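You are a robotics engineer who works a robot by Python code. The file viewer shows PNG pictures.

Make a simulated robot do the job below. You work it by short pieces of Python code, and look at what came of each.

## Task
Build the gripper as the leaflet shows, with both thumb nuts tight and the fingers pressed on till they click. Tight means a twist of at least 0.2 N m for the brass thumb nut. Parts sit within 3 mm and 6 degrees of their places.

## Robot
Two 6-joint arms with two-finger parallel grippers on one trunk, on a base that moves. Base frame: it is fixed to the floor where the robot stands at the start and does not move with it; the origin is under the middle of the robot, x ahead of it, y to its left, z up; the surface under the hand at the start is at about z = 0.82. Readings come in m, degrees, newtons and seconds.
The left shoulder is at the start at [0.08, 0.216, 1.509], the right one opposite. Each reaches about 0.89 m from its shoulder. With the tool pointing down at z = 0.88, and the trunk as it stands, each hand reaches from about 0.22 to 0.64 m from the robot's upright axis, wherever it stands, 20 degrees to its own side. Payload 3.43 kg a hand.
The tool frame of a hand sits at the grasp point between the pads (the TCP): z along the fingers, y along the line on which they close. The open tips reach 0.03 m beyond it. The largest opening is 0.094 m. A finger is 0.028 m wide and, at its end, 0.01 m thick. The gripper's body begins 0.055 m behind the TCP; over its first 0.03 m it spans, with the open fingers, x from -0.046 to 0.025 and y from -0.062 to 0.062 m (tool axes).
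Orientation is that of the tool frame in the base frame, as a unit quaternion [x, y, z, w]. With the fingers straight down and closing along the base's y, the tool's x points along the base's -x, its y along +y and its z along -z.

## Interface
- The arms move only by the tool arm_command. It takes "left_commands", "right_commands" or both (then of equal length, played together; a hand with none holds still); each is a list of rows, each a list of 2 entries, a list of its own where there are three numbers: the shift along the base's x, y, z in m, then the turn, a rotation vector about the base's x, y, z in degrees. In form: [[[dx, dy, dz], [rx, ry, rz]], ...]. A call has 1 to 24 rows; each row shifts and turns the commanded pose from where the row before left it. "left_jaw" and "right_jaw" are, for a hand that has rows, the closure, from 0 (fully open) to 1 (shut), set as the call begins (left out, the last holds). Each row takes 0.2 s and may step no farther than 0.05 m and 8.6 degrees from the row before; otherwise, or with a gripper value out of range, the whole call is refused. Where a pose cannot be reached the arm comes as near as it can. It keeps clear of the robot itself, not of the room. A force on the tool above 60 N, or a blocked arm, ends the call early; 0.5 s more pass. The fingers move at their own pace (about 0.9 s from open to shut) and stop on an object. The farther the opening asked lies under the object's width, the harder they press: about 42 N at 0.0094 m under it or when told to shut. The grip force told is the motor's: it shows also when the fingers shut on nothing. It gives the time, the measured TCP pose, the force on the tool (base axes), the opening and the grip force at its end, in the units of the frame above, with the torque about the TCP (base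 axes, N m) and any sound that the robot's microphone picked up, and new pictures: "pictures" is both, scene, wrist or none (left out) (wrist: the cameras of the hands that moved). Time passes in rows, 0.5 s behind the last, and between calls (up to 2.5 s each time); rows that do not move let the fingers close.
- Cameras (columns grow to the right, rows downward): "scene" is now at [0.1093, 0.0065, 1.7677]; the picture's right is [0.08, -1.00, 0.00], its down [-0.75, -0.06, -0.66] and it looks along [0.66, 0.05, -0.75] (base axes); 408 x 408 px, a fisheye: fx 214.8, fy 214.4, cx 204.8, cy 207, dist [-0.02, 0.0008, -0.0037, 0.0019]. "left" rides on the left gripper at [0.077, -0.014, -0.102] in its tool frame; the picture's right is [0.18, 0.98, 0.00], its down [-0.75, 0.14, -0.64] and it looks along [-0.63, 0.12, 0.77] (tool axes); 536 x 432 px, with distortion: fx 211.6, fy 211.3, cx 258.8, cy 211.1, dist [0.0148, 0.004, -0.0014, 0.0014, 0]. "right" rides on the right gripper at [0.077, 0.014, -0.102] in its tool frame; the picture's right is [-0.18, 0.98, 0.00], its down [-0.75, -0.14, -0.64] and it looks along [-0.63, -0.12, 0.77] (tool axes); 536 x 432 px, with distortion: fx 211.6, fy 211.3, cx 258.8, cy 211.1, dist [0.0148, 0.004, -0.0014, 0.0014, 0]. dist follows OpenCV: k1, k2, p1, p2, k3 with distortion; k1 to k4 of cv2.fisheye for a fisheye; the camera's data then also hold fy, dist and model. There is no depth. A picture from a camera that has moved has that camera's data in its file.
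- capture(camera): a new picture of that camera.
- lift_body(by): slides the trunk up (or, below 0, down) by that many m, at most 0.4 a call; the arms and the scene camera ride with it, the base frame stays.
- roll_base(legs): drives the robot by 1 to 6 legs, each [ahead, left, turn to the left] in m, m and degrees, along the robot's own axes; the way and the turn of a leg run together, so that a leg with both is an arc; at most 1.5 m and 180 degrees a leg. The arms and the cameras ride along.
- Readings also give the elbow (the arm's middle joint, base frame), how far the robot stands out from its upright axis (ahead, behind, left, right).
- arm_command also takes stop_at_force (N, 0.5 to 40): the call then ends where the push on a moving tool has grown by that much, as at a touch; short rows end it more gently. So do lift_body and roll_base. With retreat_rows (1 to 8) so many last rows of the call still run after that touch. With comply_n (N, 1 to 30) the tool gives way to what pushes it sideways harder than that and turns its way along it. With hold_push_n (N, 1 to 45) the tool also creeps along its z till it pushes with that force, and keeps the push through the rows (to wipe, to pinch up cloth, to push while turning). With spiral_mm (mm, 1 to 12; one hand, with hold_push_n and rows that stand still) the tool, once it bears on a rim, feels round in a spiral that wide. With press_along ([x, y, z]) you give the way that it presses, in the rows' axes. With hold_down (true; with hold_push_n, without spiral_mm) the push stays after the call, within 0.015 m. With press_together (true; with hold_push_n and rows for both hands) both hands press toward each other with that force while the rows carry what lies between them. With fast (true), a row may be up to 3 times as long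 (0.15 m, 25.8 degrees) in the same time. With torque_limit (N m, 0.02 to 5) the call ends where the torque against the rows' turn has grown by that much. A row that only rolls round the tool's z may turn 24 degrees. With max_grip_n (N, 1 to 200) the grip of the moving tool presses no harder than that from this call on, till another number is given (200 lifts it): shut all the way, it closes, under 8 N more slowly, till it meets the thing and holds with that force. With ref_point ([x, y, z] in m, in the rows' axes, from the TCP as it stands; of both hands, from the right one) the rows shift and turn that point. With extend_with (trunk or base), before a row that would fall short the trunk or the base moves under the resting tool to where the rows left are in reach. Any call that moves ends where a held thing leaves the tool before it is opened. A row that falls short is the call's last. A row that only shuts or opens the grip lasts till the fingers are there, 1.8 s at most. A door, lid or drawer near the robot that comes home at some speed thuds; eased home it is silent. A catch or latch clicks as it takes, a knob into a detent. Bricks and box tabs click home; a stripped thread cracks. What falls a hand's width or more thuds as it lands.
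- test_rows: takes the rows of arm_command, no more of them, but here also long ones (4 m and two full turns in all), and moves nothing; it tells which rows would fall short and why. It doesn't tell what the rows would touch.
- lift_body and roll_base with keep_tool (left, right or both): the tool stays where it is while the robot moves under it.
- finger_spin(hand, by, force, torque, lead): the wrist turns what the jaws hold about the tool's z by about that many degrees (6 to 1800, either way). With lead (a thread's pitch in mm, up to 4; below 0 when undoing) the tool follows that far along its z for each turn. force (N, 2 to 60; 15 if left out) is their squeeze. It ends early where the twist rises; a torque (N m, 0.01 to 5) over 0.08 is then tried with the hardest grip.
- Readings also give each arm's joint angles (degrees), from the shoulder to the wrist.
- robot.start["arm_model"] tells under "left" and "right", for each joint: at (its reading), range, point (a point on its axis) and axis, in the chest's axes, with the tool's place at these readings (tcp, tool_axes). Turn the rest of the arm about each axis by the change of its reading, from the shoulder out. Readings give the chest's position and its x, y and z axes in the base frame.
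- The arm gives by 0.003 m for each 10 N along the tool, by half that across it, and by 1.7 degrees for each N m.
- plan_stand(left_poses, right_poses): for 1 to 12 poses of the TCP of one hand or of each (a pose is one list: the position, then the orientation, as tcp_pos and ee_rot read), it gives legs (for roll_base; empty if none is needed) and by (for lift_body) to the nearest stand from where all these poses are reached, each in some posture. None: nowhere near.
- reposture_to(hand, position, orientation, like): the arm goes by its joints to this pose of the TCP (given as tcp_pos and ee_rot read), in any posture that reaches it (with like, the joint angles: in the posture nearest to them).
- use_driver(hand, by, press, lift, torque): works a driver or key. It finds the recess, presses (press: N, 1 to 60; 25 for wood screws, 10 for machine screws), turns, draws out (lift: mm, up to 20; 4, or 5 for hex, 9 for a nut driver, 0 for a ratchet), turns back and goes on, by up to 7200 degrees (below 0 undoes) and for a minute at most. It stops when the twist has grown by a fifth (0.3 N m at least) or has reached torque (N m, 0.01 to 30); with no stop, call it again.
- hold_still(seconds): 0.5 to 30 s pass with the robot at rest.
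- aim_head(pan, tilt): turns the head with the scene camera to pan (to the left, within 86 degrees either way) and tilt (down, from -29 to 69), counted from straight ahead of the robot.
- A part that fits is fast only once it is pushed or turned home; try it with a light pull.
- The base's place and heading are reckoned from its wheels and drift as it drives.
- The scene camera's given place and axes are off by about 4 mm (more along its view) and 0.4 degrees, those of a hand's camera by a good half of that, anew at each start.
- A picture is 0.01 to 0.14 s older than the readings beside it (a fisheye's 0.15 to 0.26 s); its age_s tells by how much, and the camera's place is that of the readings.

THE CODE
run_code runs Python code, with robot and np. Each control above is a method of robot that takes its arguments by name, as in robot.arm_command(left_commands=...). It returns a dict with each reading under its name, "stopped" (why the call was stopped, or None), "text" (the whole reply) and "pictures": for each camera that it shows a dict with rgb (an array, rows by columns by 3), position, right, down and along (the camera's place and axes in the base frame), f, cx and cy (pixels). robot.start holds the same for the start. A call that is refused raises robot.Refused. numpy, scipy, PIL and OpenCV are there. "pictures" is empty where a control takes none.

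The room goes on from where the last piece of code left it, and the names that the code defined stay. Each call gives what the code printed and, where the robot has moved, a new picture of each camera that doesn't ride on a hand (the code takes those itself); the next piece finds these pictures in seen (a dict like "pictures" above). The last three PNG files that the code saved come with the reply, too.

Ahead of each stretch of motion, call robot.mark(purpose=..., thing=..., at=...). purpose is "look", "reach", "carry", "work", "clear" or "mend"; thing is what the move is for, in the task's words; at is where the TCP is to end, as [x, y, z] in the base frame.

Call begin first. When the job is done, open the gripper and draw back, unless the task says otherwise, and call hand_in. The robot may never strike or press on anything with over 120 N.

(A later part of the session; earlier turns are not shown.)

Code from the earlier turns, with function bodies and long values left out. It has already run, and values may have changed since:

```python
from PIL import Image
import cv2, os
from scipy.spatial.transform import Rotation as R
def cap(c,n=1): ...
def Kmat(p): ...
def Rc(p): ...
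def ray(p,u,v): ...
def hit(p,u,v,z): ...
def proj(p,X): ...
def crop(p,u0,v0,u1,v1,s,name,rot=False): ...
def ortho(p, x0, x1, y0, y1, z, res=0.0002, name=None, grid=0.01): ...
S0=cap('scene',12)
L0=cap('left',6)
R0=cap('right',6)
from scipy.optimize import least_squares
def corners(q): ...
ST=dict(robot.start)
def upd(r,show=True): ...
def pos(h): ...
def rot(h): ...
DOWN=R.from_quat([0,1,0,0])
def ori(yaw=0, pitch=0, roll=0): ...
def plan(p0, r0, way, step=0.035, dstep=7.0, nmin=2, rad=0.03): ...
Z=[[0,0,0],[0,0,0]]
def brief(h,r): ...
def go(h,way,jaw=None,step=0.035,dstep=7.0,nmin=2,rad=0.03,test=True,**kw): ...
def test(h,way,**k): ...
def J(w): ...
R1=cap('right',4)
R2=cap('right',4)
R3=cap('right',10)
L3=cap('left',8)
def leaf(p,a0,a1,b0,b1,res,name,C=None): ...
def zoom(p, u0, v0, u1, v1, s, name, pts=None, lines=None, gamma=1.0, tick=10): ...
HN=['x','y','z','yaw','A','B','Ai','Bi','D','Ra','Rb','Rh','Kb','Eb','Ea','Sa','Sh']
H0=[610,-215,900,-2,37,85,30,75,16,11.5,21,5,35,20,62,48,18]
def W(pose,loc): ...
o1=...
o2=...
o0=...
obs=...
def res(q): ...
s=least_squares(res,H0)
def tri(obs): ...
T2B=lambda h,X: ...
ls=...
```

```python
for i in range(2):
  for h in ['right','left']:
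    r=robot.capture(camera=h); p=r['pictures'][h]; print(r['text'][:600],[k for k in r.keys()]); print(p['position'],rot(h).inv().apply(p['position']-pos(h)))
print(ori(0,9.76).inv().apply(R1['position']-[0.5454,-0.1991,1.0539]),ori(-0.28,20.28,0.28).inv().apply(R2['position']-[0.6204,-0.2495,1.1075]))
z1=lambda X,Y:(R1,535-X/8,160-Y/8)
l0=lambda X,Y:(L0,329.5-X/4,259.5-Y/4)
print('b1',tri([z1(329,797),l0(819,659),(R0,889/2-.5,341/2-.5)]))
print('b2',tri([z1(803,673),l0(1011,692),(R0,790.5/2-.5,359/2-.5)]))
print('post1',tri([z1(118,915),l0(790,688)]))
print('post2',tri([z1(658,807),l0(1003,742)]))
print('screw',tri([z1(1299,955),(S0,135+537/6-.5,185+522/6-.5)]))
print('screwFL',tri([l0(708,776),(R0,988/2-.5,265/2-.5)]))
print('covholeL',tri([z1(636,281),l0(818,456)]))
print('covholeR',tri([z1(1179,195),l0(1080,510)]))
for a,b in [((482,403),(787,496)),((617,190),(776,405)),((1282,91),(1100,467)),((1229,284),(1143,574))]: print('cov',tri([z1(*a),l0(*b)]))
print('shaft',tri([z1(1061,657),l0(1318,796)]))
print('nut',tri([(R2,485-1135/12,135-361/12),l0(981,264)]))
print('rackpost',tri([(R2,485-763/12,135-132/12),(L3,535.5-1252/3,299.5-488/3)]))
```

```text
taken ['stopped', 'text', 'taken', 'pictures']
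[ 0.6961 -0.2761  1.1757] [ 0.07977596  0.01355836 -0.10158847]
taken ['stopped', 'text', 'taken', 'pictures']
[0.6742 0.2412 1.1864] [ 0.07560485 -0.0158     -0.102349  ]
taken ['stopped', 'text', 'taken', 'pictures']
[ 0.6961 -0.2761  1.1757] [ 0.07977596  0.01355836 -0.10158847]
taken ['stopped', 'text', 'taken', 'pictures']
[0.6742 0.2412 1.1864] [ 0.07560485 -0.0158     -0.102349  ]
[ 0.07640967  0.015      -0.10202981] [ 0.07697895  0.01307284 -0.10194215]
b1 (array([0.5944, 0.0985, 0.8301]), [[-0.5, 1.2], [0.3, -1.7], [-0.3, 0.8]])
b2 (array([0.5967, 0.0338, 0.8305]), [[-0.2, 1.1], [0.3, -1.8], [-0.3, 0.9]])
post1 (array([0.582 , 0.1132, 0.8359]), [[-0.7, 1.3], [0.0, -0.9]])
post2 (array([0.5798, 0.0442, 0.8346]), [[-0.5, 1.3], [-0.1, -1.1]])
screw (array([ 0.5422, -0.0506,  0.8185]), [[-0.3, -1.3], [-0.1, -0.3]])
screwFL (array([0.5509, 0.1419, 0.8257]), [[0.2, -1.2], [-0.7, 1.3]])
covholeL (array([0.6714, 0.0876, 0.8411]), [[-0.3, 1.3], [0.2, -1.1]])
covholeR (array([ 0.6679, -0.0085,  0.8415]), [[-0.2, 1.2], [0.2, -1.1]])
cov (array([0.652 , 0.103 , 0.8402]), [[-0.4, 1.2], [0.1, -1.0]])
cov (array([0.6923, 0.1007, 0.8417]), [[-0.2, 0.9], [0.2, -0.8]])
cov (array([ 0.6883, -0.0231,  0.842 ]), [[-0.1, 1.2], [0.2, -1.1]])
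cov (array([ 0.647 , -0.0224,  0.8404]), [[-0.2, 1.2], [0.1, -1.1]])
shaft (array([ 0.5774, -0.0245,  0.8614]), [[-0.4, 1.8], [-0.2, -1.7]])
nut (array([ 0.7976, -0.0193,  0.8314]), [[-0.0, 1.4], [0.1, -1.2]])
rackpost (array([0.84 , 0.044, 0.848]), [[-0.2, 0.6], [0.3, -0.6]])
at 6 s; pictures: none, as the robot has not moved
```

```python
LOG=[]
def shot(h,n=4,tag=''):
    p=cap(h,n); p['tcp']=pos(h); p['q']=rot(h).as_quat(); p['open']=ST[h+'_opening']; p['h']=h; p['tag']=tag; p['joints']=ST[h+'_joint angles']; p['chest']=ST['chest position']; LOG.append(p); return p
robot.mark(purpose='reach',thing='bearing',at=[0.597,0.034,0.856])
test('right',[([0.67,-0.13,1.03],ori(-15,5)),([0.597,0.034,0.92],ori(-32)),([0.597,0.034,0.856],ori(-32))])
go('right',[([0.67,-0.13,1.03],ori(-15,5))],jaw=J(0.036)); R4=shot('right')
go('right',[([0.605,0.015,0.965],ori(-30,0)),([0.597,0.034,0.915],ori(-32))]); R5=shot('right')
zoom(R4,0,0,535,270,3,'a.png',gamma=0.8); zoom(R5,130,40,400,260,5,'b.png',gamma=0.7)
for p in (R4,R5): print(p['position'],R.from_quat(p['q']).inv().apply(p['position']-p['tcp']),R.from_quat(p['q']).inv().apply(Rc(p)).round(4))
print(ST['text'])
```

```text
16 every row is in reach
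right t 8.3 pos [0.6681, -0.1294, 1.03] ypr [-15.18   4.88  -0.16] F [0.4, -0.3, 0.3] T [-0.01, 0.02, 0.0] open 0.0357 gf 0.1 stopped None
   > right joints allow a turn about the tool's z of: [140.0, -200.0]
right t 10.3 pos [0.5954, 0.0336, 0.9142] ypr [-3.18e+01  3.00e-02 -1.10e-01] F [0.0, 0.4, -0.2] T [0.01, -0.02, 0.02] open 0.0357 gf 0.0 stopped None
   > right joints allow a turn about the tool's z of: [100.0, -240.0]
[ 0.5897 -0.0937  1.1251] [ 0.07661544  0.01363746 -0.10202526] [[-1.837e-01  9.830e-01 -7.000e-04]
 [-7.547e-01 -1.414e-01 -6.407e-01]
 [-6.300e-01 -1.172e-01  7.678e-01]]
[0.537  0.0874 1.0176] [ 0.07792636  0.01475604 -0.10347126] [[-0.1816  0.9834 -0.0027]
 [-0.7528 -0.1407 -0.6431]
 [-0.6327 -0.1148  0.7659]]
clock: 10.3
left_tcp_pos: [0.7489, 0.2561, 1.0846]
left_ee_rot: [0.0, 1.0, 0.0, 0.0]
left_force: [-0.1, -0.1, -0.2]
left_ft_torque: [0.03, 0.01, -0.01]
left_opening: 0.0939
left_finger_force: 0.1
left_joint angles: [9.4, 24.9, 0.0, 88.8, 0.0, -113.7, -9.4]
left_elbow: [0.4454, 0.2071, 1.198]
right_tcp_pos: [0.5954, 0.0336, 0.9142]
right_ee_rot: [0.274, 0.962, -0.001, 0.0]
right_force: [0.0, 0.4, -0.2]
right_ft_torque: [0.01, -0.02, 0.02]
right_opening: 0.0357
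right_finger_force: 0.0
right_joint angles: [-41.1, 14.2, 0.0, 74.1, -0.2, -88.3, 72.8]
right_elbow: [0.3584, -0.1745, 1.1646]
right joints allow a turn about the tool's z of: [100.0, -240.0]
trunk travel left (down, up): [-0.84, 0.0]
robot x, y, heading: [0.1842, -0.0451, -0.1]
stands out: [0.612, 0.361, 0.358, 0.346]
chest position: [0.185, -0.0411, 1.5086]
chest axes: [[1.0, -0.0002, -0.0002], [0.0002, 1.0, -0.0001], [0.0002, 0.0001, 1.0]]
head pan, tilt: [4.6, 48.5]
at 10 s; pictures: scene, a.png, b.png
```

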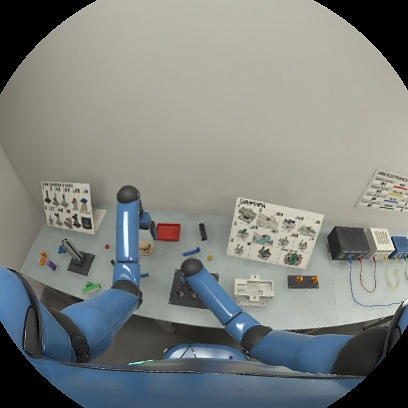

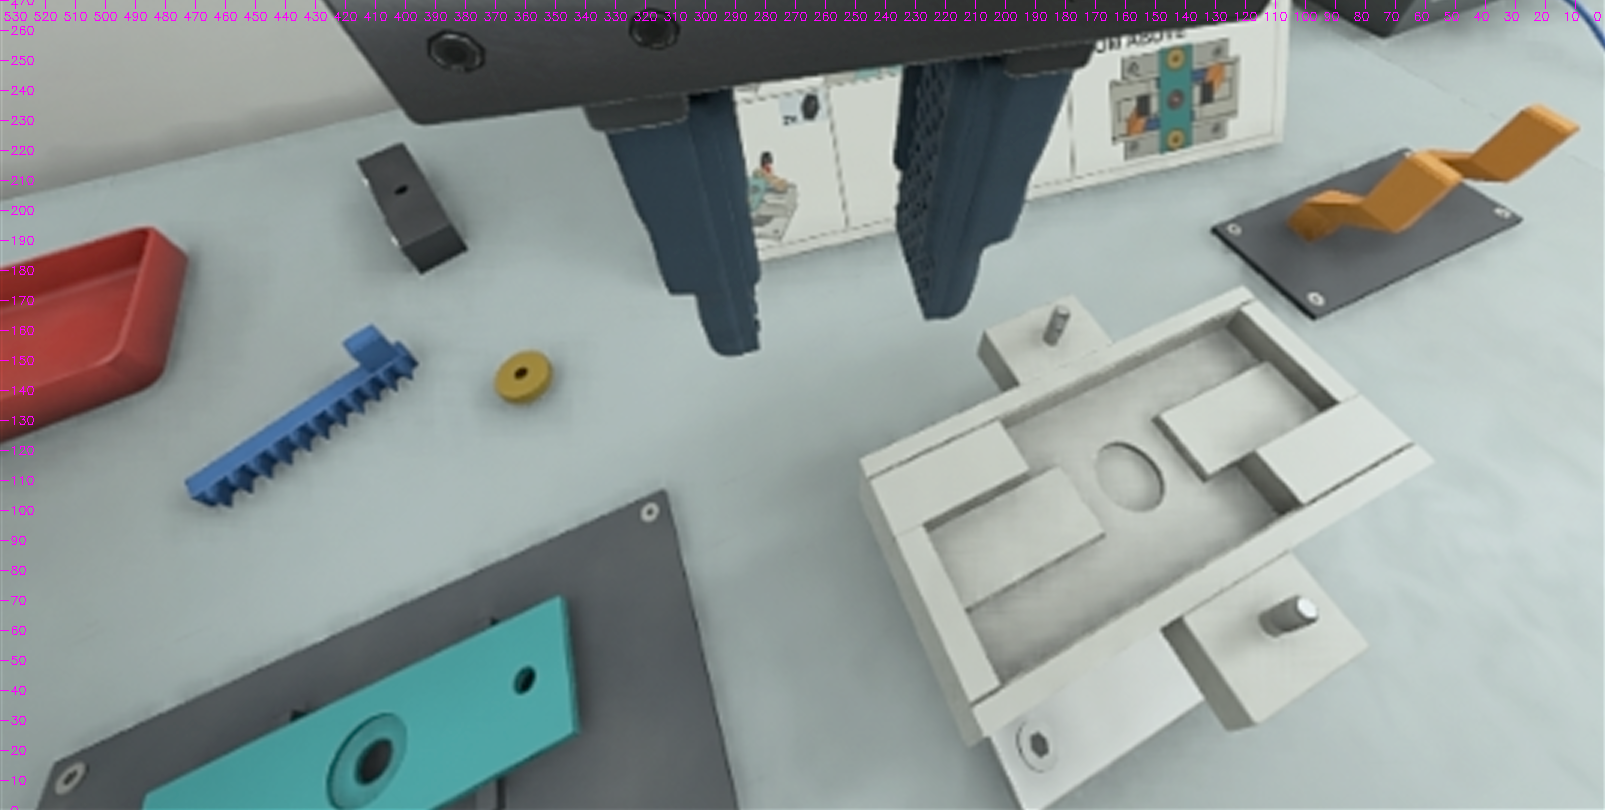

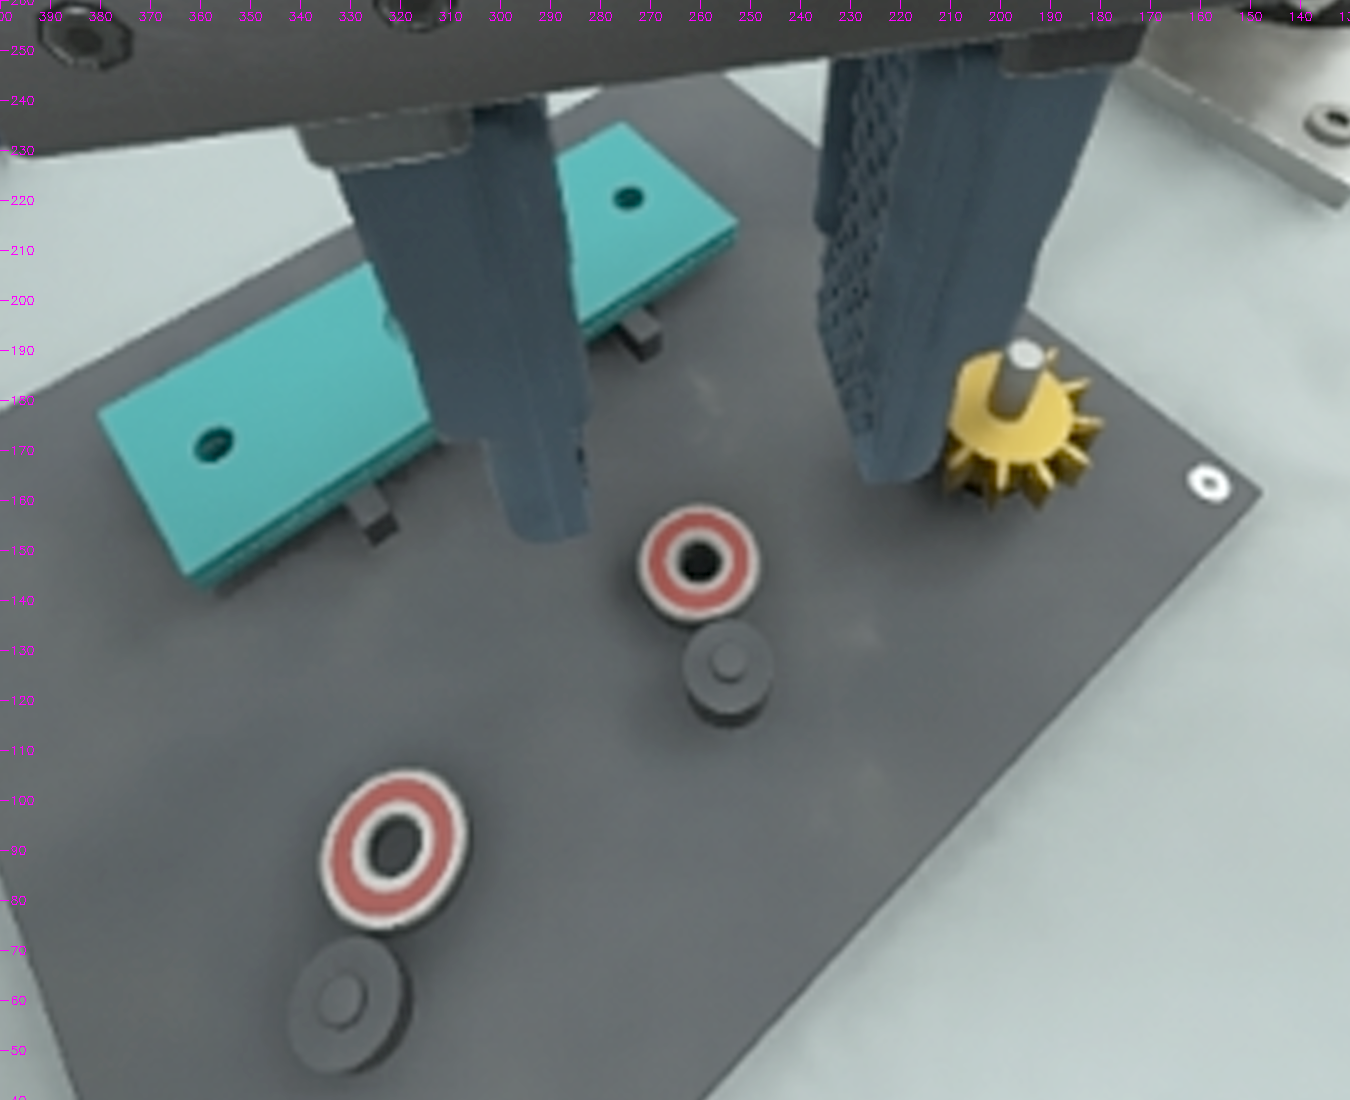

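```python
from scipy.ndimage import map_coordinates, gaussian_filter
def orth(M): u,_,v=np.linalg.svd(M); return u@v
RTC={'right':orth(np.array([[-0.1835,0.9830,0],[-0.7548,-0.1409,-0.6406],[-0.6297,-0.1175,0.7679]])),'left':orth(np.array([[0.1835,0.9830,0],[-0.7548,0.1409,-0.6406],[-0.6297,0.1175,0.7679]]))}
TTC={'right':np.array([0.077,0.014,-0.102]),'left':np.array([0.077,-0.014,-0.102])}
for p in (R0,R1,R2,R3): p['h']='right'
for p in (L0,L3): p['h']='left'
def toolpose(p):
    h=p['h']; Rt=orth(Rc(p)).T@RTC[h]; return np.array(p['position'])-Rt@TTC[h],Rt
CAL={'right':np.zeros(6),'left':np.zeros(6)}
def mk(p,t,Rt,cal=None):
    h=p['h']; c=CAL[h] if cal is None else cal
    q=dict(p); M=(Rt@R.from_rotvec(np.radians(c[3:6])).as_matrix()@RTC[h].T).T
    q['position']=t+Rt@(TTC[h]+np.array(c[:3])/1000); q['right'],q['down'],q['along']=M; q['t']=t; q['Rt']=Rt; return q
def cor(p,cal=None): return mk(p,*toolpose(p),cal)
def intool(p,cal=None): return mk(p,np.zeros(3),np.eye(3),cal)
def ypr(Rt):
    e=(R.from_matrix(Rt)*DOWN.inv()).as_euler('ZYX',degrees=True); return np.array([e[0],-e[1],e[2]])
np.set_printoptions(suppress=True,precision=4,linewidth=170)
for p in (R0,R1,R2,R3,R4,R5,L0,L3): t,Rt=toolpose(p); print(t,ypr(Rt))
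def seg(a,b,d=2.0,m=1.0):
    a=np.array(a,float); b=np.array(b,float); L=np.linalg.norm(b-a); n=max(3,int(L/d)); m=min(m,L*0.25); return a+(b-a)*np.linspace(m/L,1-m/L,n)[:,None]
def circ(c,r,a0=0,a1=360,n=40):
    a=np.radians(np.linspace(a0,a1,n)); return np.array(c,float)+r*np.stack([np.cos(a),np.sin(a),0*a],1)
def poly(pts,closed=False,**k):
    return [seg(pts[i],pts[(i+1)%len(pts)],**k) for i in range(len(pts)-(0 if closed else 1))]
def gmask(p,dil=2):
    a=gaussian_filter(p['rgb'].astype(float),(0.7,0.7,0)); m=(a[...,2]>a[...,0]*1.3+3)&(a[...,2]<115)&(a[...,1]>a[...,2]*0.66)&(a[...,1]<a[...,2]*0.95)
    V,U=np.mgrid[:432,:536]
    m|= (V>227+(396-U)*0.13) if p['h']=='right' else (V>235+(U-123)*0.11)
    m=cv2.morphologyEx(m.astype(np.uint8),cv2.MORPH_OPEN,np.ones((3,3)))
    return cv2.dilate(m,np.ones((2*dil+1,2*dil+1)))>0
def efit(fn,q0,sig,ws=(3,2,1.5,1.2),thr=4,mask=True,extra=None,verbose=True):
    # fn(q)-> list of (picture,[curves in m]); sig: prior sigma (0 = fixed)
    q0=np.array(q0,float); sig=np.array(sig,float); fr=sig>0; q=q0.copy(); cache={}
    for w in ws:
        data=[]
        for i,(p,cs) in enumerate(fn(q)):
            if i not in cache: cache[i]=(gaussian_filter(p.get('feat',p['rgb']).astype(float),(0.5,0.5,0)),(gmask(p) if mask else np.zeros(p['rgb'].shape[:2],bool))|p.get('mask',False))
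            im,mk_=cache[i]; uv=[proj(p,c) for c in cs]; n=[np.gradient(u,axis=0) for u in uv]; uv=np.concatenate(uv); n=np.concatenate(n)[:,::-1]*[1,-1]; n/=np.linalg.norm(n,axis=1)[:,None]+1e-9
            ts=np.arange(-w-0.5,w+0.51,0.1); S=uv[:,None]+ts[None,:,None]*n[:,None]
            val=np.stack([map_coordinates(im[...,c],[S[...,1],S[...,0]],order=3,mode='nearest') for c in range(im.shape[2])],-1)
            g=np.linalg.norm(val[:,10:]-val[:,:-10],axis=-1)/np.sqrt(im.shape[2]); tt=ts[5:-5]; k=g.argmax(1); gm=g.max(1)
            tg=uv+tt[k][:,None]*n; H_,W_=mk_.shape
            ok=(k>0)&(k<len(tt)-1)&(gm>thr)&(uv[:,0]>3)&(uv[:,0]<W_-4)&(uv[:,1]>3)&(uv[:,1]<H_-4)
            ok&=~mk_[np.clip(tg[:,1].round().astype(int),0,H_-1),np.clip(tg[:,0].round().astype(int),0,W_-1)]
            data.append((tg,n,ok*np.minimum(1,gm/(3*thr))))
        def res(x):
            qq=q.copy(); qq[fr]=x; out=[]
            for (p,cs),(tg,n,wt) in zip(fn(qq),data):
                e=((proj(p,np.concatenate(cs))-tg)*n).sum(1)/0.35
                out.append(wt*np.sign(e)*np.sqrt(np.log1p(e*e)))
            out.append((x-q0[fr])/sig[fr])
            if extra: out.append(extra(qq))
            return np.concatenate(out)
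        s=least_squares(res,q[fr],method='lm'); q[fr]=s.x
    if verbose:
        for (p,cs),(tg,n,wt) in zip(fn(q),data):
            e=((proj(p,np.concatenate(cs))-tg)*n).sum(1)[wt>0]; print('   n',len(e),'of',len(wt),'med|e|',np.median(abs(e)).round(2) if len(e) else None)
    efit.sd=np.zeros(len(q)); efit.sd[fr]=np.sqrt(np.diag(np.linalg.inv(s.jac.T@s.jac)))
    return q
def housing(d,floor=True,ears=True):
    A,B,Ai,Bi,D,Ra,Rb,Rh,Kb,Eb,Ea,Sa,Sh,Pr=d; cs=[]
    for s in (1,-1):
        f=lambda L:[np.array(x,float)*[s,s,1] for x in L]
        cs+=poly(f([(A,Eb,0),(A,B,0),(-A,B,0),(-A,Eb,0)]))
        if ears: cs+=poly(f([(A,Eb,0),(Ea,Eb,0),(Ea,-Eb,0),(A,-Eb,0)]))
        cs+=poly(f([(-Ai,Bi,0),(Ra,Bi,0),(Ra,Kb,0),(Ai,Kb,0),(Ai,-Bi,0)]))
        if floor: cs+=poly(f([(Ra,Kb-3,Rh-D),(Ra,Rb,Rh-D),(-Ra,Rb,Rh-D),(-Ra,Bi-8,Rh-D)]))
    if floor: cs.append(circ((0,0,-D),Pr))
    return cs
HD=np.array([36.68,85.38,29.96,75.63,14.25,11.48,21.55,4.47,35.58,20.8,61.28,47.65,19.8,11.3])
def W6(q,loc): return (np.atleast_2d(np.array(loc,float))@R.from_euler('ZYX',q[3:6],degrees=True).as_matrix().T+q[:3])/1000
pics=[cor(p) for p in (R1,R2,R4)]
o4={'A,B,0':(860,460),'A,-B,0':(1243,287),'-A,-B,0':(1433,460),'Ai,Kb,0':(1002,420),'Ra,Bi,0':(923,524),'-Ra,-Kb,0':(1254,452),'-Ea,-Eb,0':(1368,645),'-Ea,Eb,0':(1256,724),'Ea,Eb,0':(981,338)}
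d=dict(zip(HN[4:],HD))
s=least_squares(lambda q:np.concatenate([proj(pics[2],W6(q,eval(k,{},d)))[0]-(535-a/3,270-b/3) for k,(a,b) in o4.items()]),[617,-220,908,-2.57,0,0]); print(s.x,abs(s.fun).max())
def fn(q):
    cs=housing(q[18:]); n=[len(c) for c in housing(HD)]
    return [(p,[W6(q[6*i:6*i+6],c) for c in cs]) for i,p in enumerate(pics)]
def seg(a,b,n=12,m=1.0):
    a=np.array(a,float); b=np.array(b,float); L=np.linalg.norm(b-a); m=min(m,L*0.25); return a+(b-a)*np.linspace(m/L,1-m/L,n)[:,None]
q0=np.r_[[617,-219.8,908.3,-2.57,0,0]*2,s.x,HD]
q=efit(fn,q0,[5,5,5,1,1,1]*3+[1,0]+[1]*9+[0,0,1],ws=(2,1.5,1.2))
print(q[:18].reshape(3,6),q[18:],efit.sd)
HD=q[18:]
zoom(pics[2],50,10,260,185,6,'a.png',lines=fn(q)[2][1])
```

```text
[ 0.472  -0.1466  1.0004] [-0.0713  0.1297  0.0321]
[ 0.5461 -0.198   1.0542] [-0.0167  9.8545  0.0537]
[ 0.6204 -0.2505  1.1075] [-0.3234 20.2851  0.2755]
[ 0.8036 -0.2901  1.1065] [-0.244  20.2139  0.2746]
[ 0.6684 -0.1298  1.0301] [-15.1955   4.8959  -0.1247]
[0.5955 0.0348 0.9159] [-31.6858   0.2408   0.0054]
[0.5669 0.2954 1.0841] [ 0.0452 -0.0234 -0.0379]
[0.7512 0.2553 1.0844] [0.0137 0.019  0.0382]
[ 619.6378 -219.8646  907.8154   -2.4374    0.9067   -0.0929] 1.5700867009902026
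   n 336 of 352 med|e| 0.18
   n 241 of 352 med|e| 0.12
   n 340 of 352 med|e| 0.1
[[ 617.7522 -219.2258  908.0658   -2.3929   -0.0619   -0.1689]
 [ 617.5869 -220.1945  907.2308   -2.4807    1.4016   -0.2776]
 [ 620.0481 -220.0258  908.0903   -2.4167    0.2817   -0.48  ]] [37.2923 85.38   30.9382 75.9043 14.825  11.2535 22.0494  5.0901 35.7093 20.7979 61.9151 47.65   19.8    11.5293] [0.1749 0.0596 0.2463 0.0769 0.17   0.1332 0.1266 0.0722 0.2841 0.1033 0.3125 0.2367 0.0567 0.1431 0.2884 0.0419 0.1294 0.1286 0.0666 0.     0.0768 0.0759 0.1345 0.0357
 0.0615 0.1427 0.0622 0.0459 0.0998 0.     0.     0.0414]
at 10 s; pictures: a.png
```

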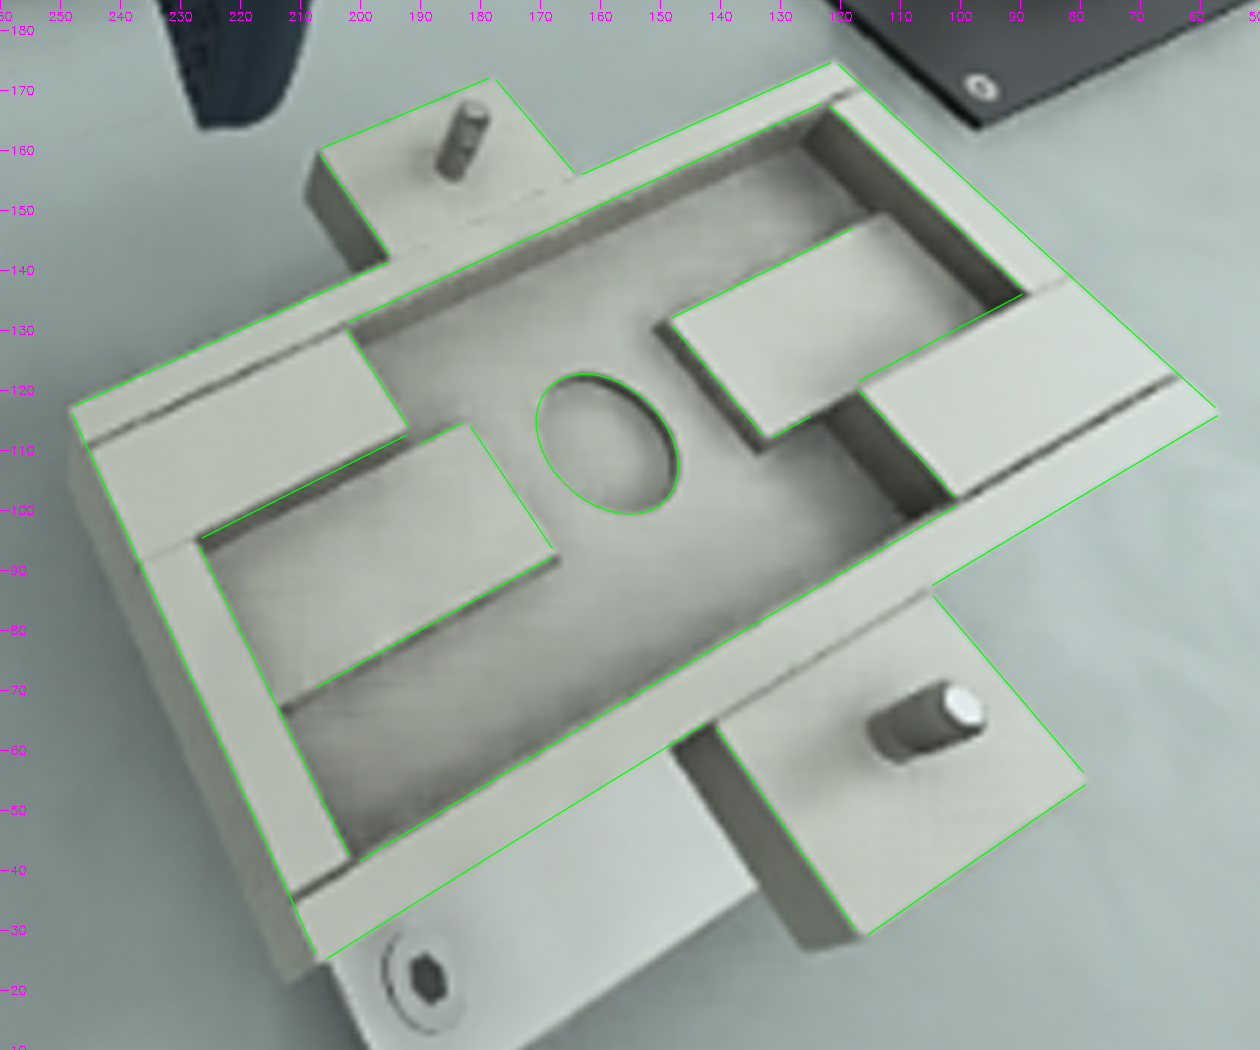

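```python
def tile(ims,name,cols=2):
    H=max(i.shape[0] for i in ims); Wd=max(i.shape[1] for i in ims); rows=(len(ims)+cols-1)//cols
    o=np.zeros((H*rows,Wd*cols,3),np.uint8)
    for k,i in enumerate(ims): o[k//cols*H:k//cols*H+i.shape[0],k%cols*Wd:k%cols*Wd+i.shape[1]]=i
    Image.fromarray(o).save(name)
tile([zoom(R3,315,135,375,195,10,None,gamma=0.6),zoom(R3,150,160,210,220,10,None,gamma=0.6),zoom(R4,265,140,325,200,10,None,gamma=0.6),zoom(R4,190,150,250,210,10,None,gamma=0.6)],'a.png')
tile([zoom(R1,315,135,375,195,10,None,gamma=0.6),zoom(R2,150,160,210,220,10,None,gamma=0.6),zoom(L3,310,160,370,220,10,None,gamma=0.6),zoom(L3,140,135,200,195,10,None,gamma=0.6)],'b.png')
```

```text
at 10 s; pictures: a.png, b.png
```

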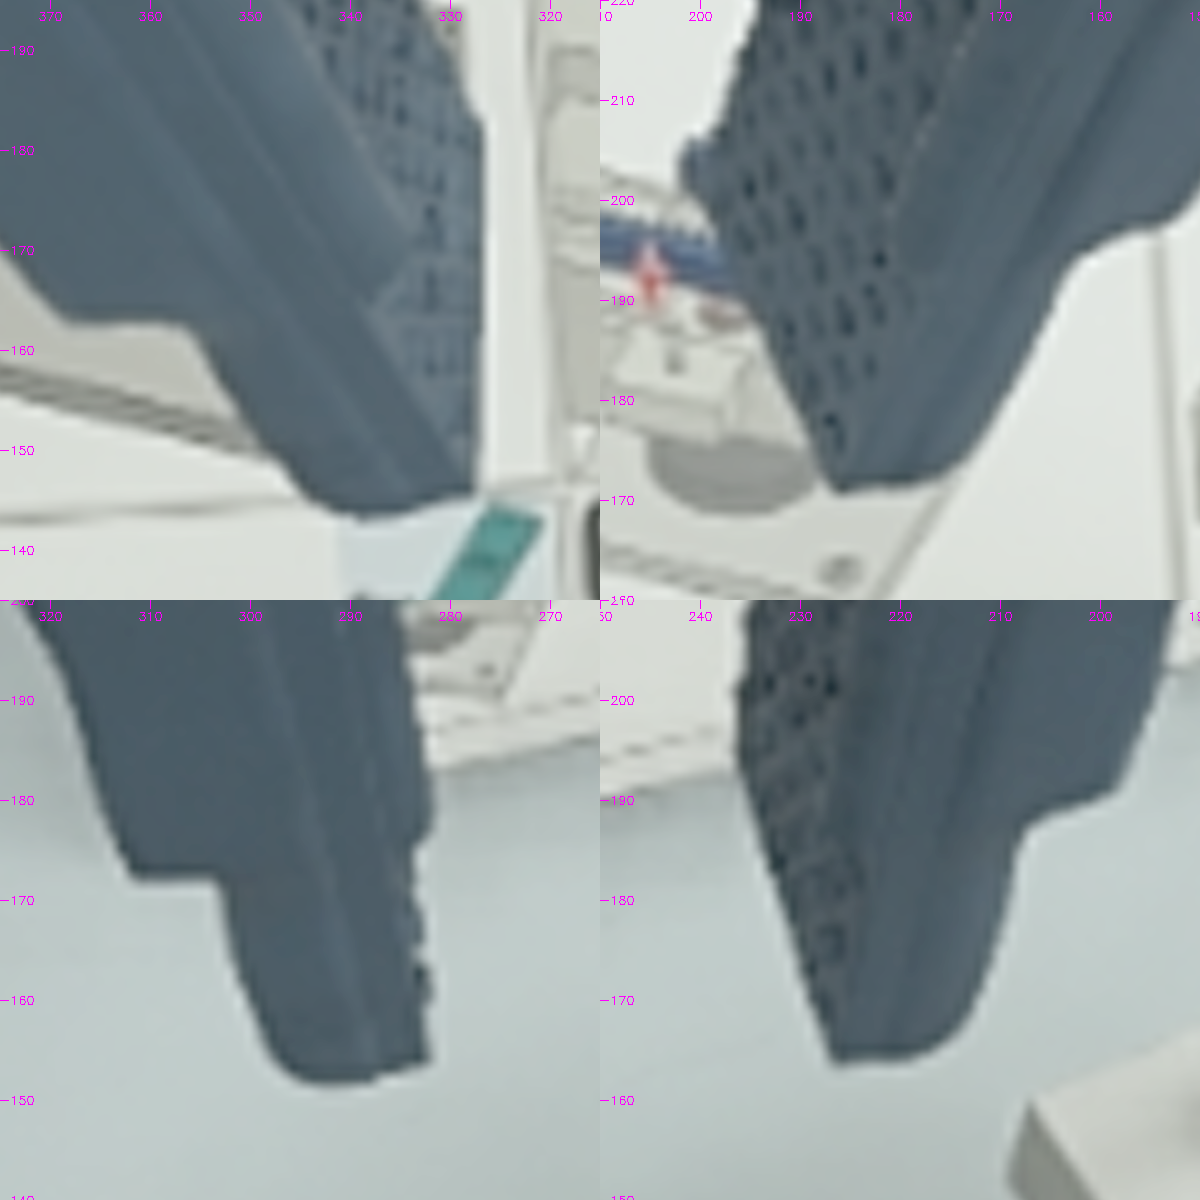

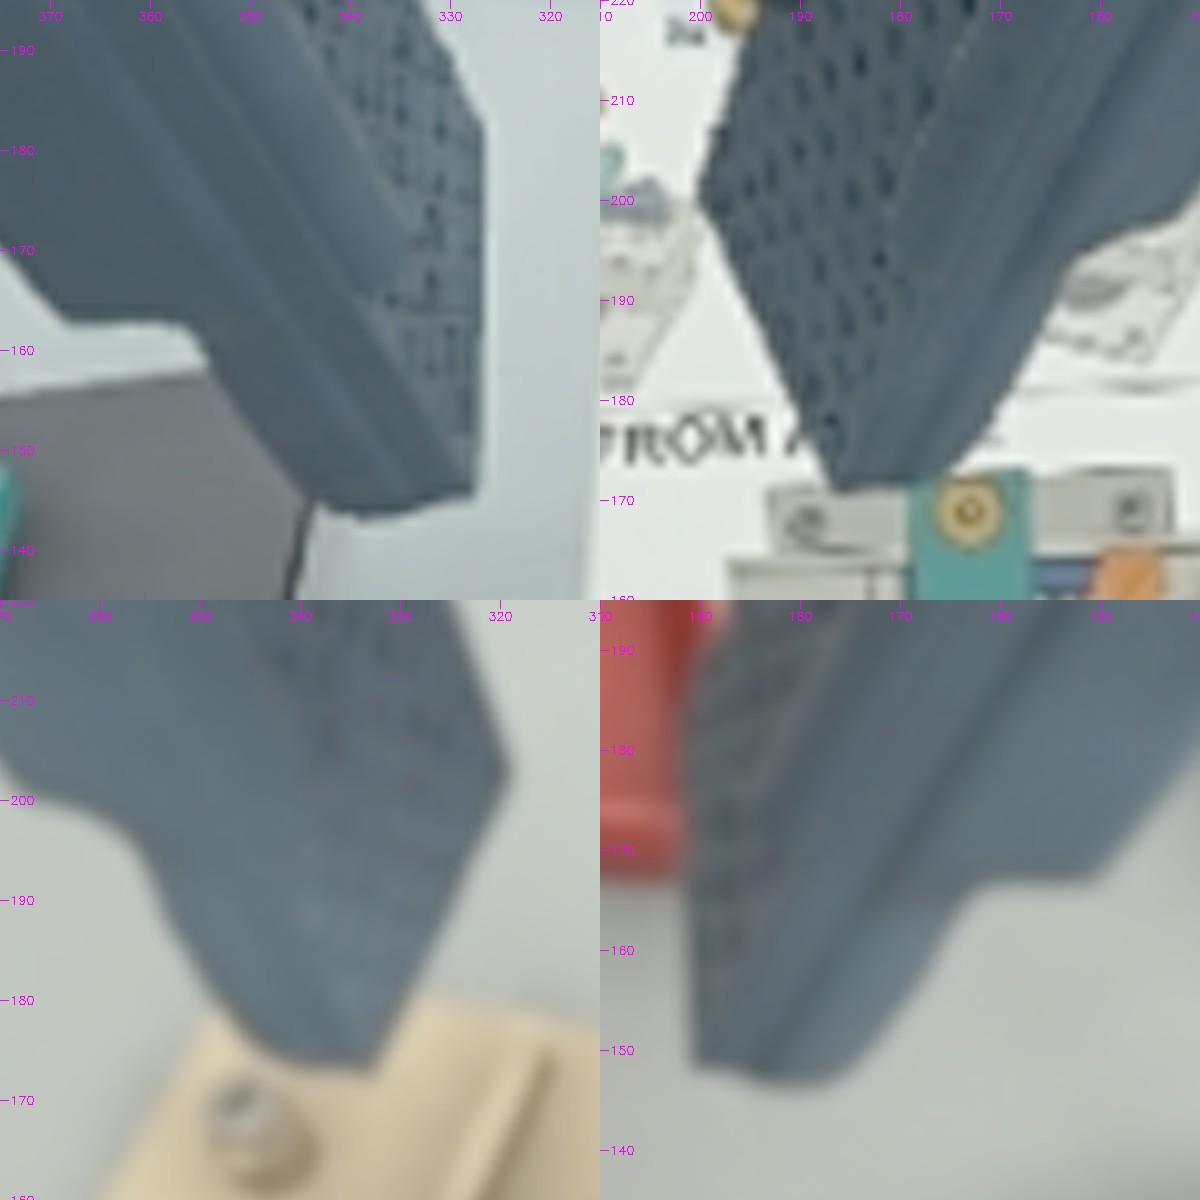

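```python
FO={'right':[((1,1),93.9,(327.5,145.4)),((-1,1),93.9,(326.7,182.3)),((1,-1),93.9,(186.6,170.7)),((-1,-1),93.9,(200.3,200.5)),((1,1),35.7,(281.9,153.6)),((1,-1),35.7,(226.9,163.4)),((-1,-1),35.7,(236.6,194.5))],
    'left':[((1,1),93.9,(332.4,172.2)),((-1,1),93.9,(318.6,202.5)),((1,-1),93.9,(191.0,148.0)),((-1,-1),93.9,(191.9,184.0))]}
def fres(h,c,hw=14,zt=30,dy=0):
    p=intool(R3 if h=='right' else L3,c)
    return np.concatenate([proj(p,np.array([sx*hw,sy*(o/2+dy),zt])/1000)[0]-uv for (sx,sy),o,uv in FO[h]])
s=least_squares(lambda x:np.r_[fres('right',x[:6],*x[12:])/0.3,fres('left',x[6:12],*x[12:])/0.4,x[:3]/2.5,x[3:6]/0.25,x[6:9]/2.5,x[9:12]/0.25,(x[12]-14)/1,(x[13]-30)/0.4,x[14]/0.5],np.r_[np.zeros(12),14,30,0])
print(s.x,s.fun)
calF=s.x.copy()
for c in (np.zeros(6),calF[:6]):
    print('cal',c)
    r0,r1,r4,r5=[cor(p,c) for p in (R0,R1,R4,R5)]
    z5=lambda X,Y:(r5,400-X/5,260-Y/5); z4=lambda X,Y:(r4,535-X/3,270-Y/3); z1=lambda X,Y:(r1,535-X/8,160-Y/8)
    print('hole',tri([z5(628,198),z4(524,680)]),'corner',tri([z5(623,121),z4(561,596)]),tri([z5(739,220),z4(575,731)]))
    print('b2 01',tri([z1(803,673),(r0,790.5/2-.5,359/2-.5)]),'15',tri([z1(803,673),z5(699,562)]))
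    print('b1 01',tri([z1(329,797),(r0,889/2-.5,341/2-.5)]),'15',tri([z1(329,797),z5(396,845)]))
    for z in (0.828,0.832): print(z,hit(*z5(699,562),z),np.linalg.norm(hit(*z5(639,562),z)-hit(*z5(760,563),z)))
    for z in (0.838,0.842): print(z,np.linalg.norm(hit(*z5(628,198),z)-hit(*z5(214,444),z)))
```

```text
[-1.4898  1.1676  1.0515  0.1597 -0.0284 -0.0358 -0.8327 -1.4594  2.271  -0.0327  0.0378  0.1467 13.4908 29.9149  0.8478] [-0.0366  1.3846 -0.4061 -2.7104 -0.6104 -1.8286  0.2162  0.7113  0.1391  0.6021  0.0764 -0.451   0.7428  2.3338  0.3095 -0.1736 -0.5207  0.4494  0.1044  0.5136 -0.0282
 -0.8656 -0.5959  0.467   0.4206  0.6387 -0.1138 -0.1431 -0.3331 -0.5837  0.9084 -0.1308  0.1512  0.5869 -0.5092 -0.2126  1.6955]
cal [0. 0. 0. 0. 0. 0.]
hole (array([ 0.6686, -0.0087,  0.8411]), [[-0.3, -0.2], [0.3, 0.3]]) corner (array([ 0.6886, -0.0239,  0.8411]), [[-0.5, -0.3], [0.4, 0.4]]) (array([ 0.6469, -0.0226,  0.8412]), [[-0.3, -0.1], [0.2, 0.3]])
b2 01 (array([0.5961, 0.0347, 0.8291]), [[0.1, 0.0], [-0.1, -0.0]]) 15 (array([0.5969, 0.0341, 0.8299]), [[-0.3, 1.0], [-0.6, -1.1]])
b1 01 (array([0.5932, 0.0987, 0.8298]), [[0.1, 0.0], [-0.1, -0.0]]) 15 (array([0.5949, 0.0996, 0.8287]), [[-0.6, 1.2], [-0.7, -1.5]])
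0.828 [0.5987 0.0333 0.828 ] 0.022573563487296108
0.832 [0.5974 0.0345 0.832 ] 0.022097327970686465
0.838 0.09893157223877462
0.842 0.09672819646508254
cal [-1.4898  1.1676  1.0515  0.1597 -0.0284 -0.0358]
hole (array([ 0.6703, -0.0088,  0.8402]), [[-0.4, -0.2], [0.3, 0.3]]) corner (array([ 0.6903, -0.0241,  0.8403]), [[-0.5, -0.3], [0.5, 0.4]]) (array([ 0.6486, -0.0227,  0.8404]), [[-0.3, -0.2], [0.2, 0.3]])
b2 01 (array([0.5985, 0.0359, 0.8266]), [[0.1, 0.0], [-0.1, -0.0]]) 15 (array([0.5984, 0.034 , 0.8292]), [[-0.3, 1.1], [-0.7, -1.1]])
b1 01 (array([0.5956, 0.1002, 0.8269]), [[0.1, 0.0], [-0.1, -0.0]]) 15 (array([0.5965, 0.0994, 0.8278]), [[-0.6, 1.3], [-0.7, -1.6]])
0.828 [0.6001 0.0334 0.828 ] 0.02245790057665761
0.832 [0.5988 0.0345 0.832 ] 0.021981478997750492
0.838 0.09841122634186192
0.842 0.096206610271928
at 10 s; pictures: none, as the robot has not moved
```

```python
CAL['right']=np.array([-1.2,1.17,0.8,0.12,-0.03,-0.03]); CAL['left']=np.array([-0.5,-1.46,2.0,-0.03,0.04,0.12])
AM=robot.start['arm_model']
def fk(h,j,chest,axes=np.eye(3)):
    m=AM[h]; Rm=np.eye(3); t=np.zeros(3)
    for a,a0,pt,ax in zip(j,m['at'],m['point'],m['axis']):
        ax=np.array(ax,float)
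        if np.linalg.norm(ax)<0.5: continue
        Q=R.from_rotvec(ax/np.linalg.norm(ax)*np.radians(a-a0)).as_matrix(); pt=np.array(pt); t=t+Rm@(pt-Q@pt); Rm=Rm@Q
    C=np.array(axes).T
    return C@(t+Rm@m['tcp'])+chest, C@Rm@np.array(m['tool_axes']).T
for p in (R4,R5): t,Rt=fk('right',p['joints'],p['chest']); print(t,ypr(Rt),p['tcp'],toolpose(p)[0])
print(fk('right',[4.2, 22.4, 0.0, 95.0, 1.6, -97.2, -3.4],[0.184, -0.0411, 1.5084],[[1.0, -0.0002, -0.001], [0.0002, 1.0, 0.0], [0.001, 0.0, 1.0]])[0],fk('left',ST['left_joint angles'],ST['chest position'])[0])
def FK(h): return fk(h,ST[h+'_joint angles'],ST['chest position'],ST['chest axes'])
HIST=[]
def brief(h,r):
    t,Rt=FK(h); HIST.append((h,pos(h),t,ypr(rot(h).as_matrix()),ypr(Rt)))
    print(h,'t',r.get('clock'),'pos',ST[h+'_tcp_pos'],'ypr',ypr(rot(h).as_matrix()).round(2),'| fk',t,ypr(Rt).round(2),'| F',ST[h+'_force'],'T',ST[h+'_ft_torque'],'open',ST[h+'_opening'],'gf',ST[h+'_finger_force'],'chest',ST['chest position'],'stopped',r['stopped'])
    known=('clock','left_','right_','trunk travel','robot x','stands out','chest ','head pan','right joints allow','left joints allow')
    for l in r['text'].split('\n'):
        if not l.startswith(known) or 'mean' in l: print('   >',l)
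go('right',[([0.599,0.034,0.885],ori(-27)),([0.599,0.034,0.8555],ori(-27))],step=0.015,rad=0.01); R6=shot('right')
print(toolpose(R6)[0])
def bearing(c,n=36): return [circ(c,9.3,n=n),circ(c,5.95,n=n)]
def redfeat(p):
    p=dict(p); a=p['rgb'].astype(float); p['feat']=a[...,1:2]; return p
zoom(cor(R6),200,110,320,210,9,'a.png',gamma=0.7,lines=[circ((599,34,829.5),11)/1000])
```

```text
[ 0.6693 -0.1315  1.0305] [-15.1268   4.8607  -0.1067] [ 0.6681 -0.1294  1.03  ] [ 0.6684 -0.1298  1.0301]
[0.5977 0.0326 0.9152] [-31.7023   0.2001  -0.0575] [0.5954 0.0336 0.9142] [0.5955 0.0348 0.9159]
[ 0.8043 -0.291   1.1081] [0.7499 0.2548 1.0845]
right t 11.5 pos [0.6009, 0.0335, 0.8563] ypr [-26.96  -0.14   0.08] | fk [0.6023 0.0333 0.8572] [-27.07  -0.19   0.05] | F [0.1, 0.4, 0.3] T [0.0, -0.05, -0.01] open 0.0357 gf 0.1 chest [0.1852, -0.041, 1.5086] stopped None
[0.6006 0.0353 0.8562]
at 12 s; pictures: scene, a.png
```

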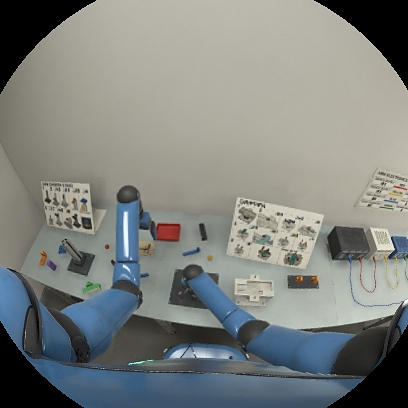

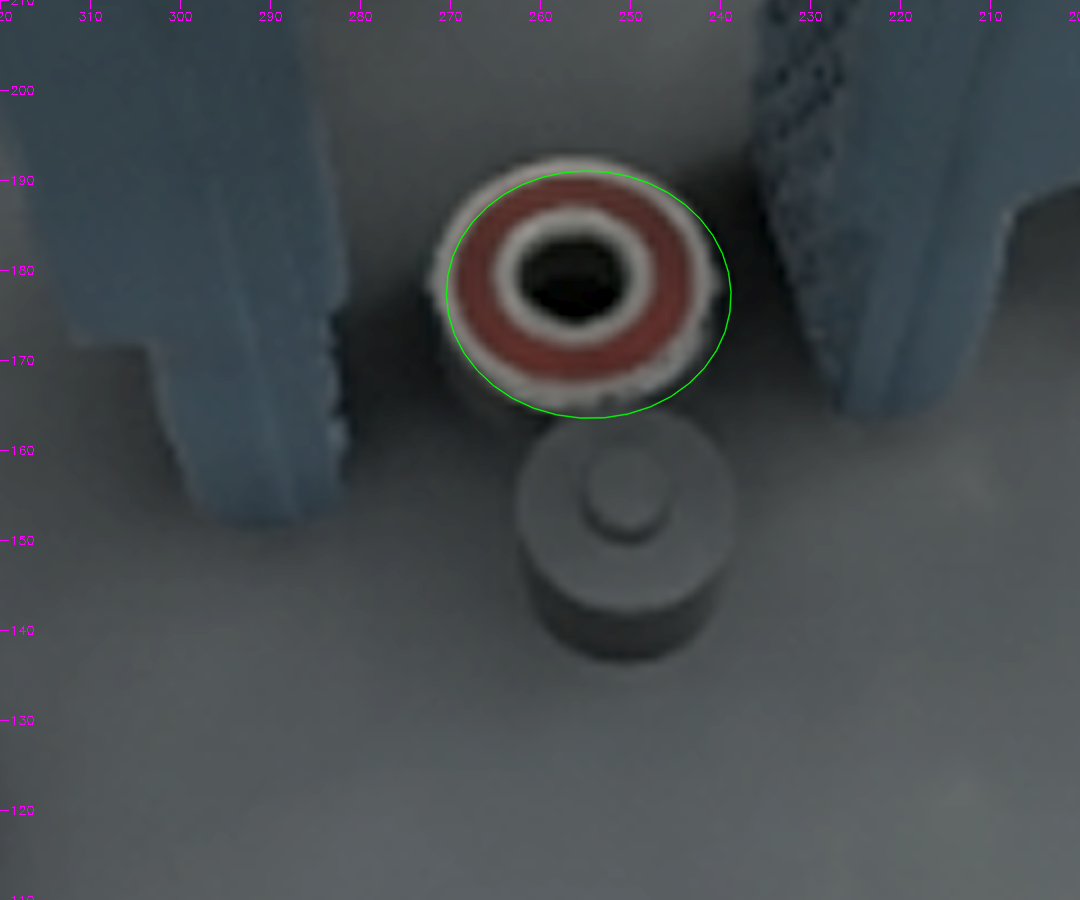

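```python
def fkp(p,cal=None): return mk(p,*fk(p['h'],p['joints'],p['chest'],p.get('axes',[[1.0,-0.0002,-0.0002],[0.0002,1.0,-0.0001],[0.0002,0.0001,1.0]])),cal)
def bfit(p,c0,sig,rr=(9.3,6.2),rs=0,tool=False,tilt=0):
    p=dict(p); a=p['rgb'].astype(float); p['feat']=a[...,1:2]
    fn=lambda q:[(p,[W6(np.r_[q[:3],0,q[5:7]],circ((0,0,0),r)) for r in (q[3],q[4])])]
    return efit(fn,np.r_[c0,rr,0,0],list(sig)+[rs,rs,tilt,tilt],ws=(1.5,1.2,1,1),mask=False)
for f in (cor,fkp):
    p5,p6,p4=f(R5),f(R6),f(R4)
    a=bfit(p5,hit(p5,260.2,147.6,0.8295)*1000,(3,3,0),rs=1); b=bfit(p6,hit(p6,256.3,179.3,0.8295)*1000,(3,3,0),rs=1); print(a,b)
    print(tri([(p5,*proj(p5,a[:3]/1000)[0]),(p6,*proj(p6,b[:3]/1000)[0])]))
    print('hole',tri([(p5,400-628/5,260-198/5),(p4,535-524/3,270-680/3)]))
    a=bfit(p5,hit(p5,320.8,91,0.8295)*1000,(3,3,0),rs=1); print('b1',a,proj(p6,a[:3]/1000))
    print('in tool',p6['Rt'].T@(b[:3]/1000-p6['t']))
zoom(R6,100,60,460,260,4,'a.png',gamma=0.6)
```

```text
n 80 of 80 med|e| 0.01
   n 80 of 80 med|e| 0.01
[599.8737  33.7145 829.5      9.2036   6.2347   0.       0.    ] [600.6825  34.1463 829.5      9.3257   6.1324   0.       0.    ]
(array([0.5992, 0.0348, 0.8322]), [[0.4, -0.1], [-0.6, 0.1]])
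hole (array([ 0.6701, -0.0085,  0.8405]), [[-0.4, -0.2], [0.3, 0.3]])
   n 80 of 80 med|e| 0.09
b1 [597.5652  99.7477 829.5      9.3224   6.15     0.       0.    ] [[344.1135 114.5435]]
in tool [-0.0006 -0.0011  0.0267]
   n 80 of 80 med|e| 0.01
   n 80 of 80 med|e| 0.01
[601.5129  31.5348 829.5      9.161    6.2136   0.       0.    ] [602.9605  31.8177 829.5      9.3995   6.1804   0.       0.    ]
(array([0.5997, 0.0338, 0.8359]), [[0.6, -0.1], [-0.7, 0.1]])
hole (array([ 0.6707, -0.0102,  0.8411]), [[-0.5, -0.3], [0.4, 0.4]])
   n 80 of 80 med|e| 0.09
b1 [599.2364  97.2958 829.5      9.2772   6.1212   0.       0.    ] [[342.528  114.4665]]
in tool [-0.0012 -0.0012  0.0278]
at 12 s; pictures: a.png
```

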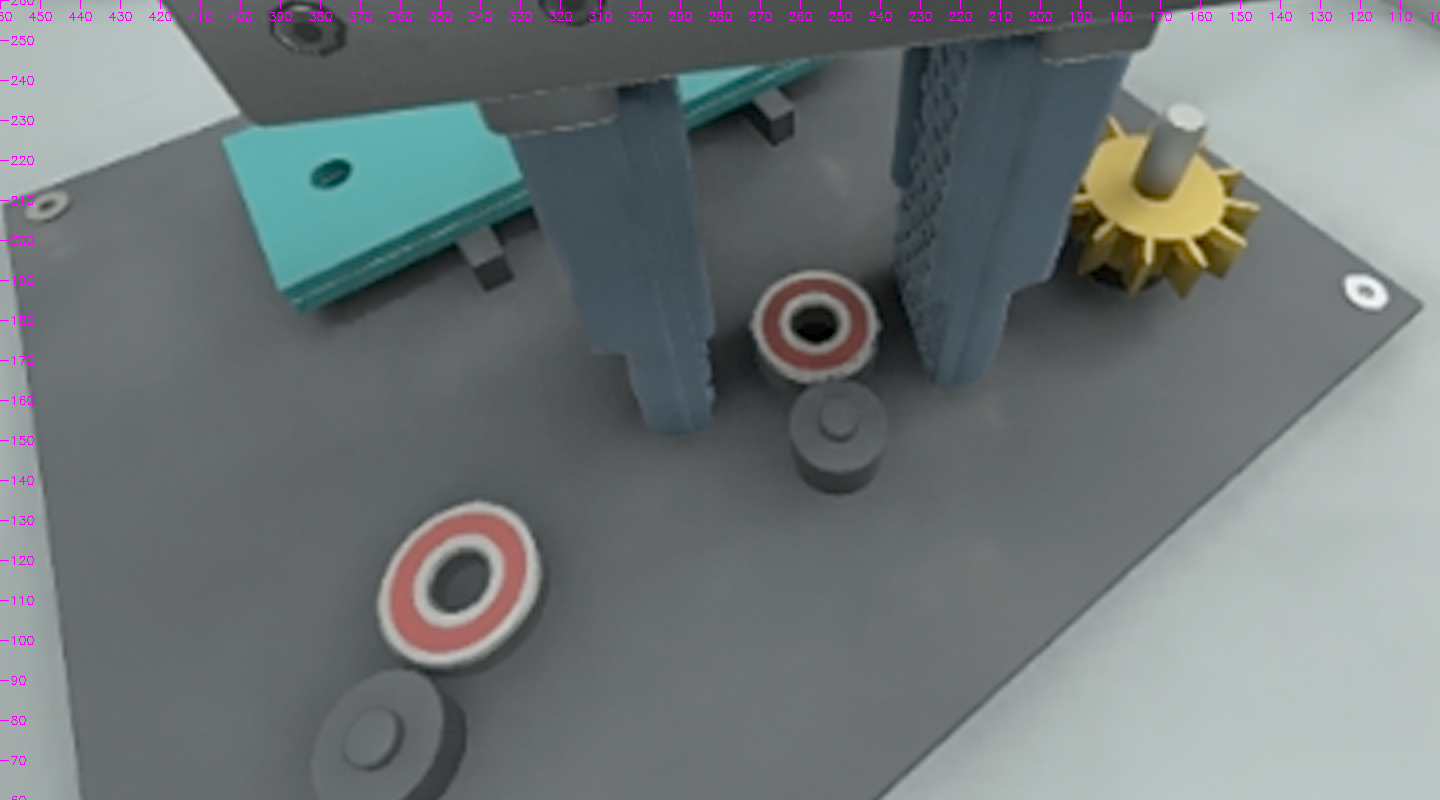

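```python
def rel(h,d,rv=(0,0,0),n=2,still=0,jaw=None,**kw):
    rows=[[(np.array(d,float)/1000/n).tolist(),(np.array(rv,float)/n).tolist()]]*n+[Z]*still
    a={h+'_commands':rows}
    if jaw is not None: a[h+'_jaw']=jaw
    r=upd(robot.arm_command(**a,**kw),False); brief(h,r); return r
rel('right',[-0.5,-1.0,-0.7],n=2,still=3,jaw=1.0,max_grip_n=30)
R7=shot('right')
assert 0.016<ST['right_opening']<0.024
robot.mark(purpose='carry',thing='bearing',at=[0.621,-0.220,0.924])
p=pos('right')
go('right',[(p+[0,0,0.05],ori(-30)),([0.612,-0.07,0.975],ori(-60)),([0.621,-0.220,0.985],ori(-92.4)),([0.621,-0.220,0.955],ori(-92.4))],rad=0.03); R8=shot('right')
tile([zoom(R7,200,130,320,230,6,None,gamma=0.7),zoom(R8,200,130,320,230,6,None,gamma=0.7)],'a.png'); zoom(R8,100,20,420,260,4,'b.png')
```

```text
right t 13.3 pos [0.6001, 0.0331, 0.8564] ypr [-27.07   0.17   0.28] | fk [0.6012 0.0309 0.8564] [-26.99   0.21   0.24] | F [-0.6, 0.4, 0.1] T [-0.04, -0.05, 0.0] open 0.0208 gf 27.9 chest [0.1848, -0.0413, 1.5086] stopped None
   > left_mean force: [0.03, -0.22, -0.2]
   > right_mean force: [-0.04, 0.01, 0.94]
right t 16.3 pos [0.6213, -0.2203, 0.955] ypr [-92.27  -0.24   0.08] | fk [ 0.6222 -0.2212  0.9547] [-92.29  -0.2    0.06] | F [0.7, -0.7, -0.1] T [-0.01, -0.02, 0.0] open 0.0208 gf 27.9 chest [0.1852, -0.041, 1.5086] stopped None
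at 16 s; pictures: scene, a.png, b.png
```

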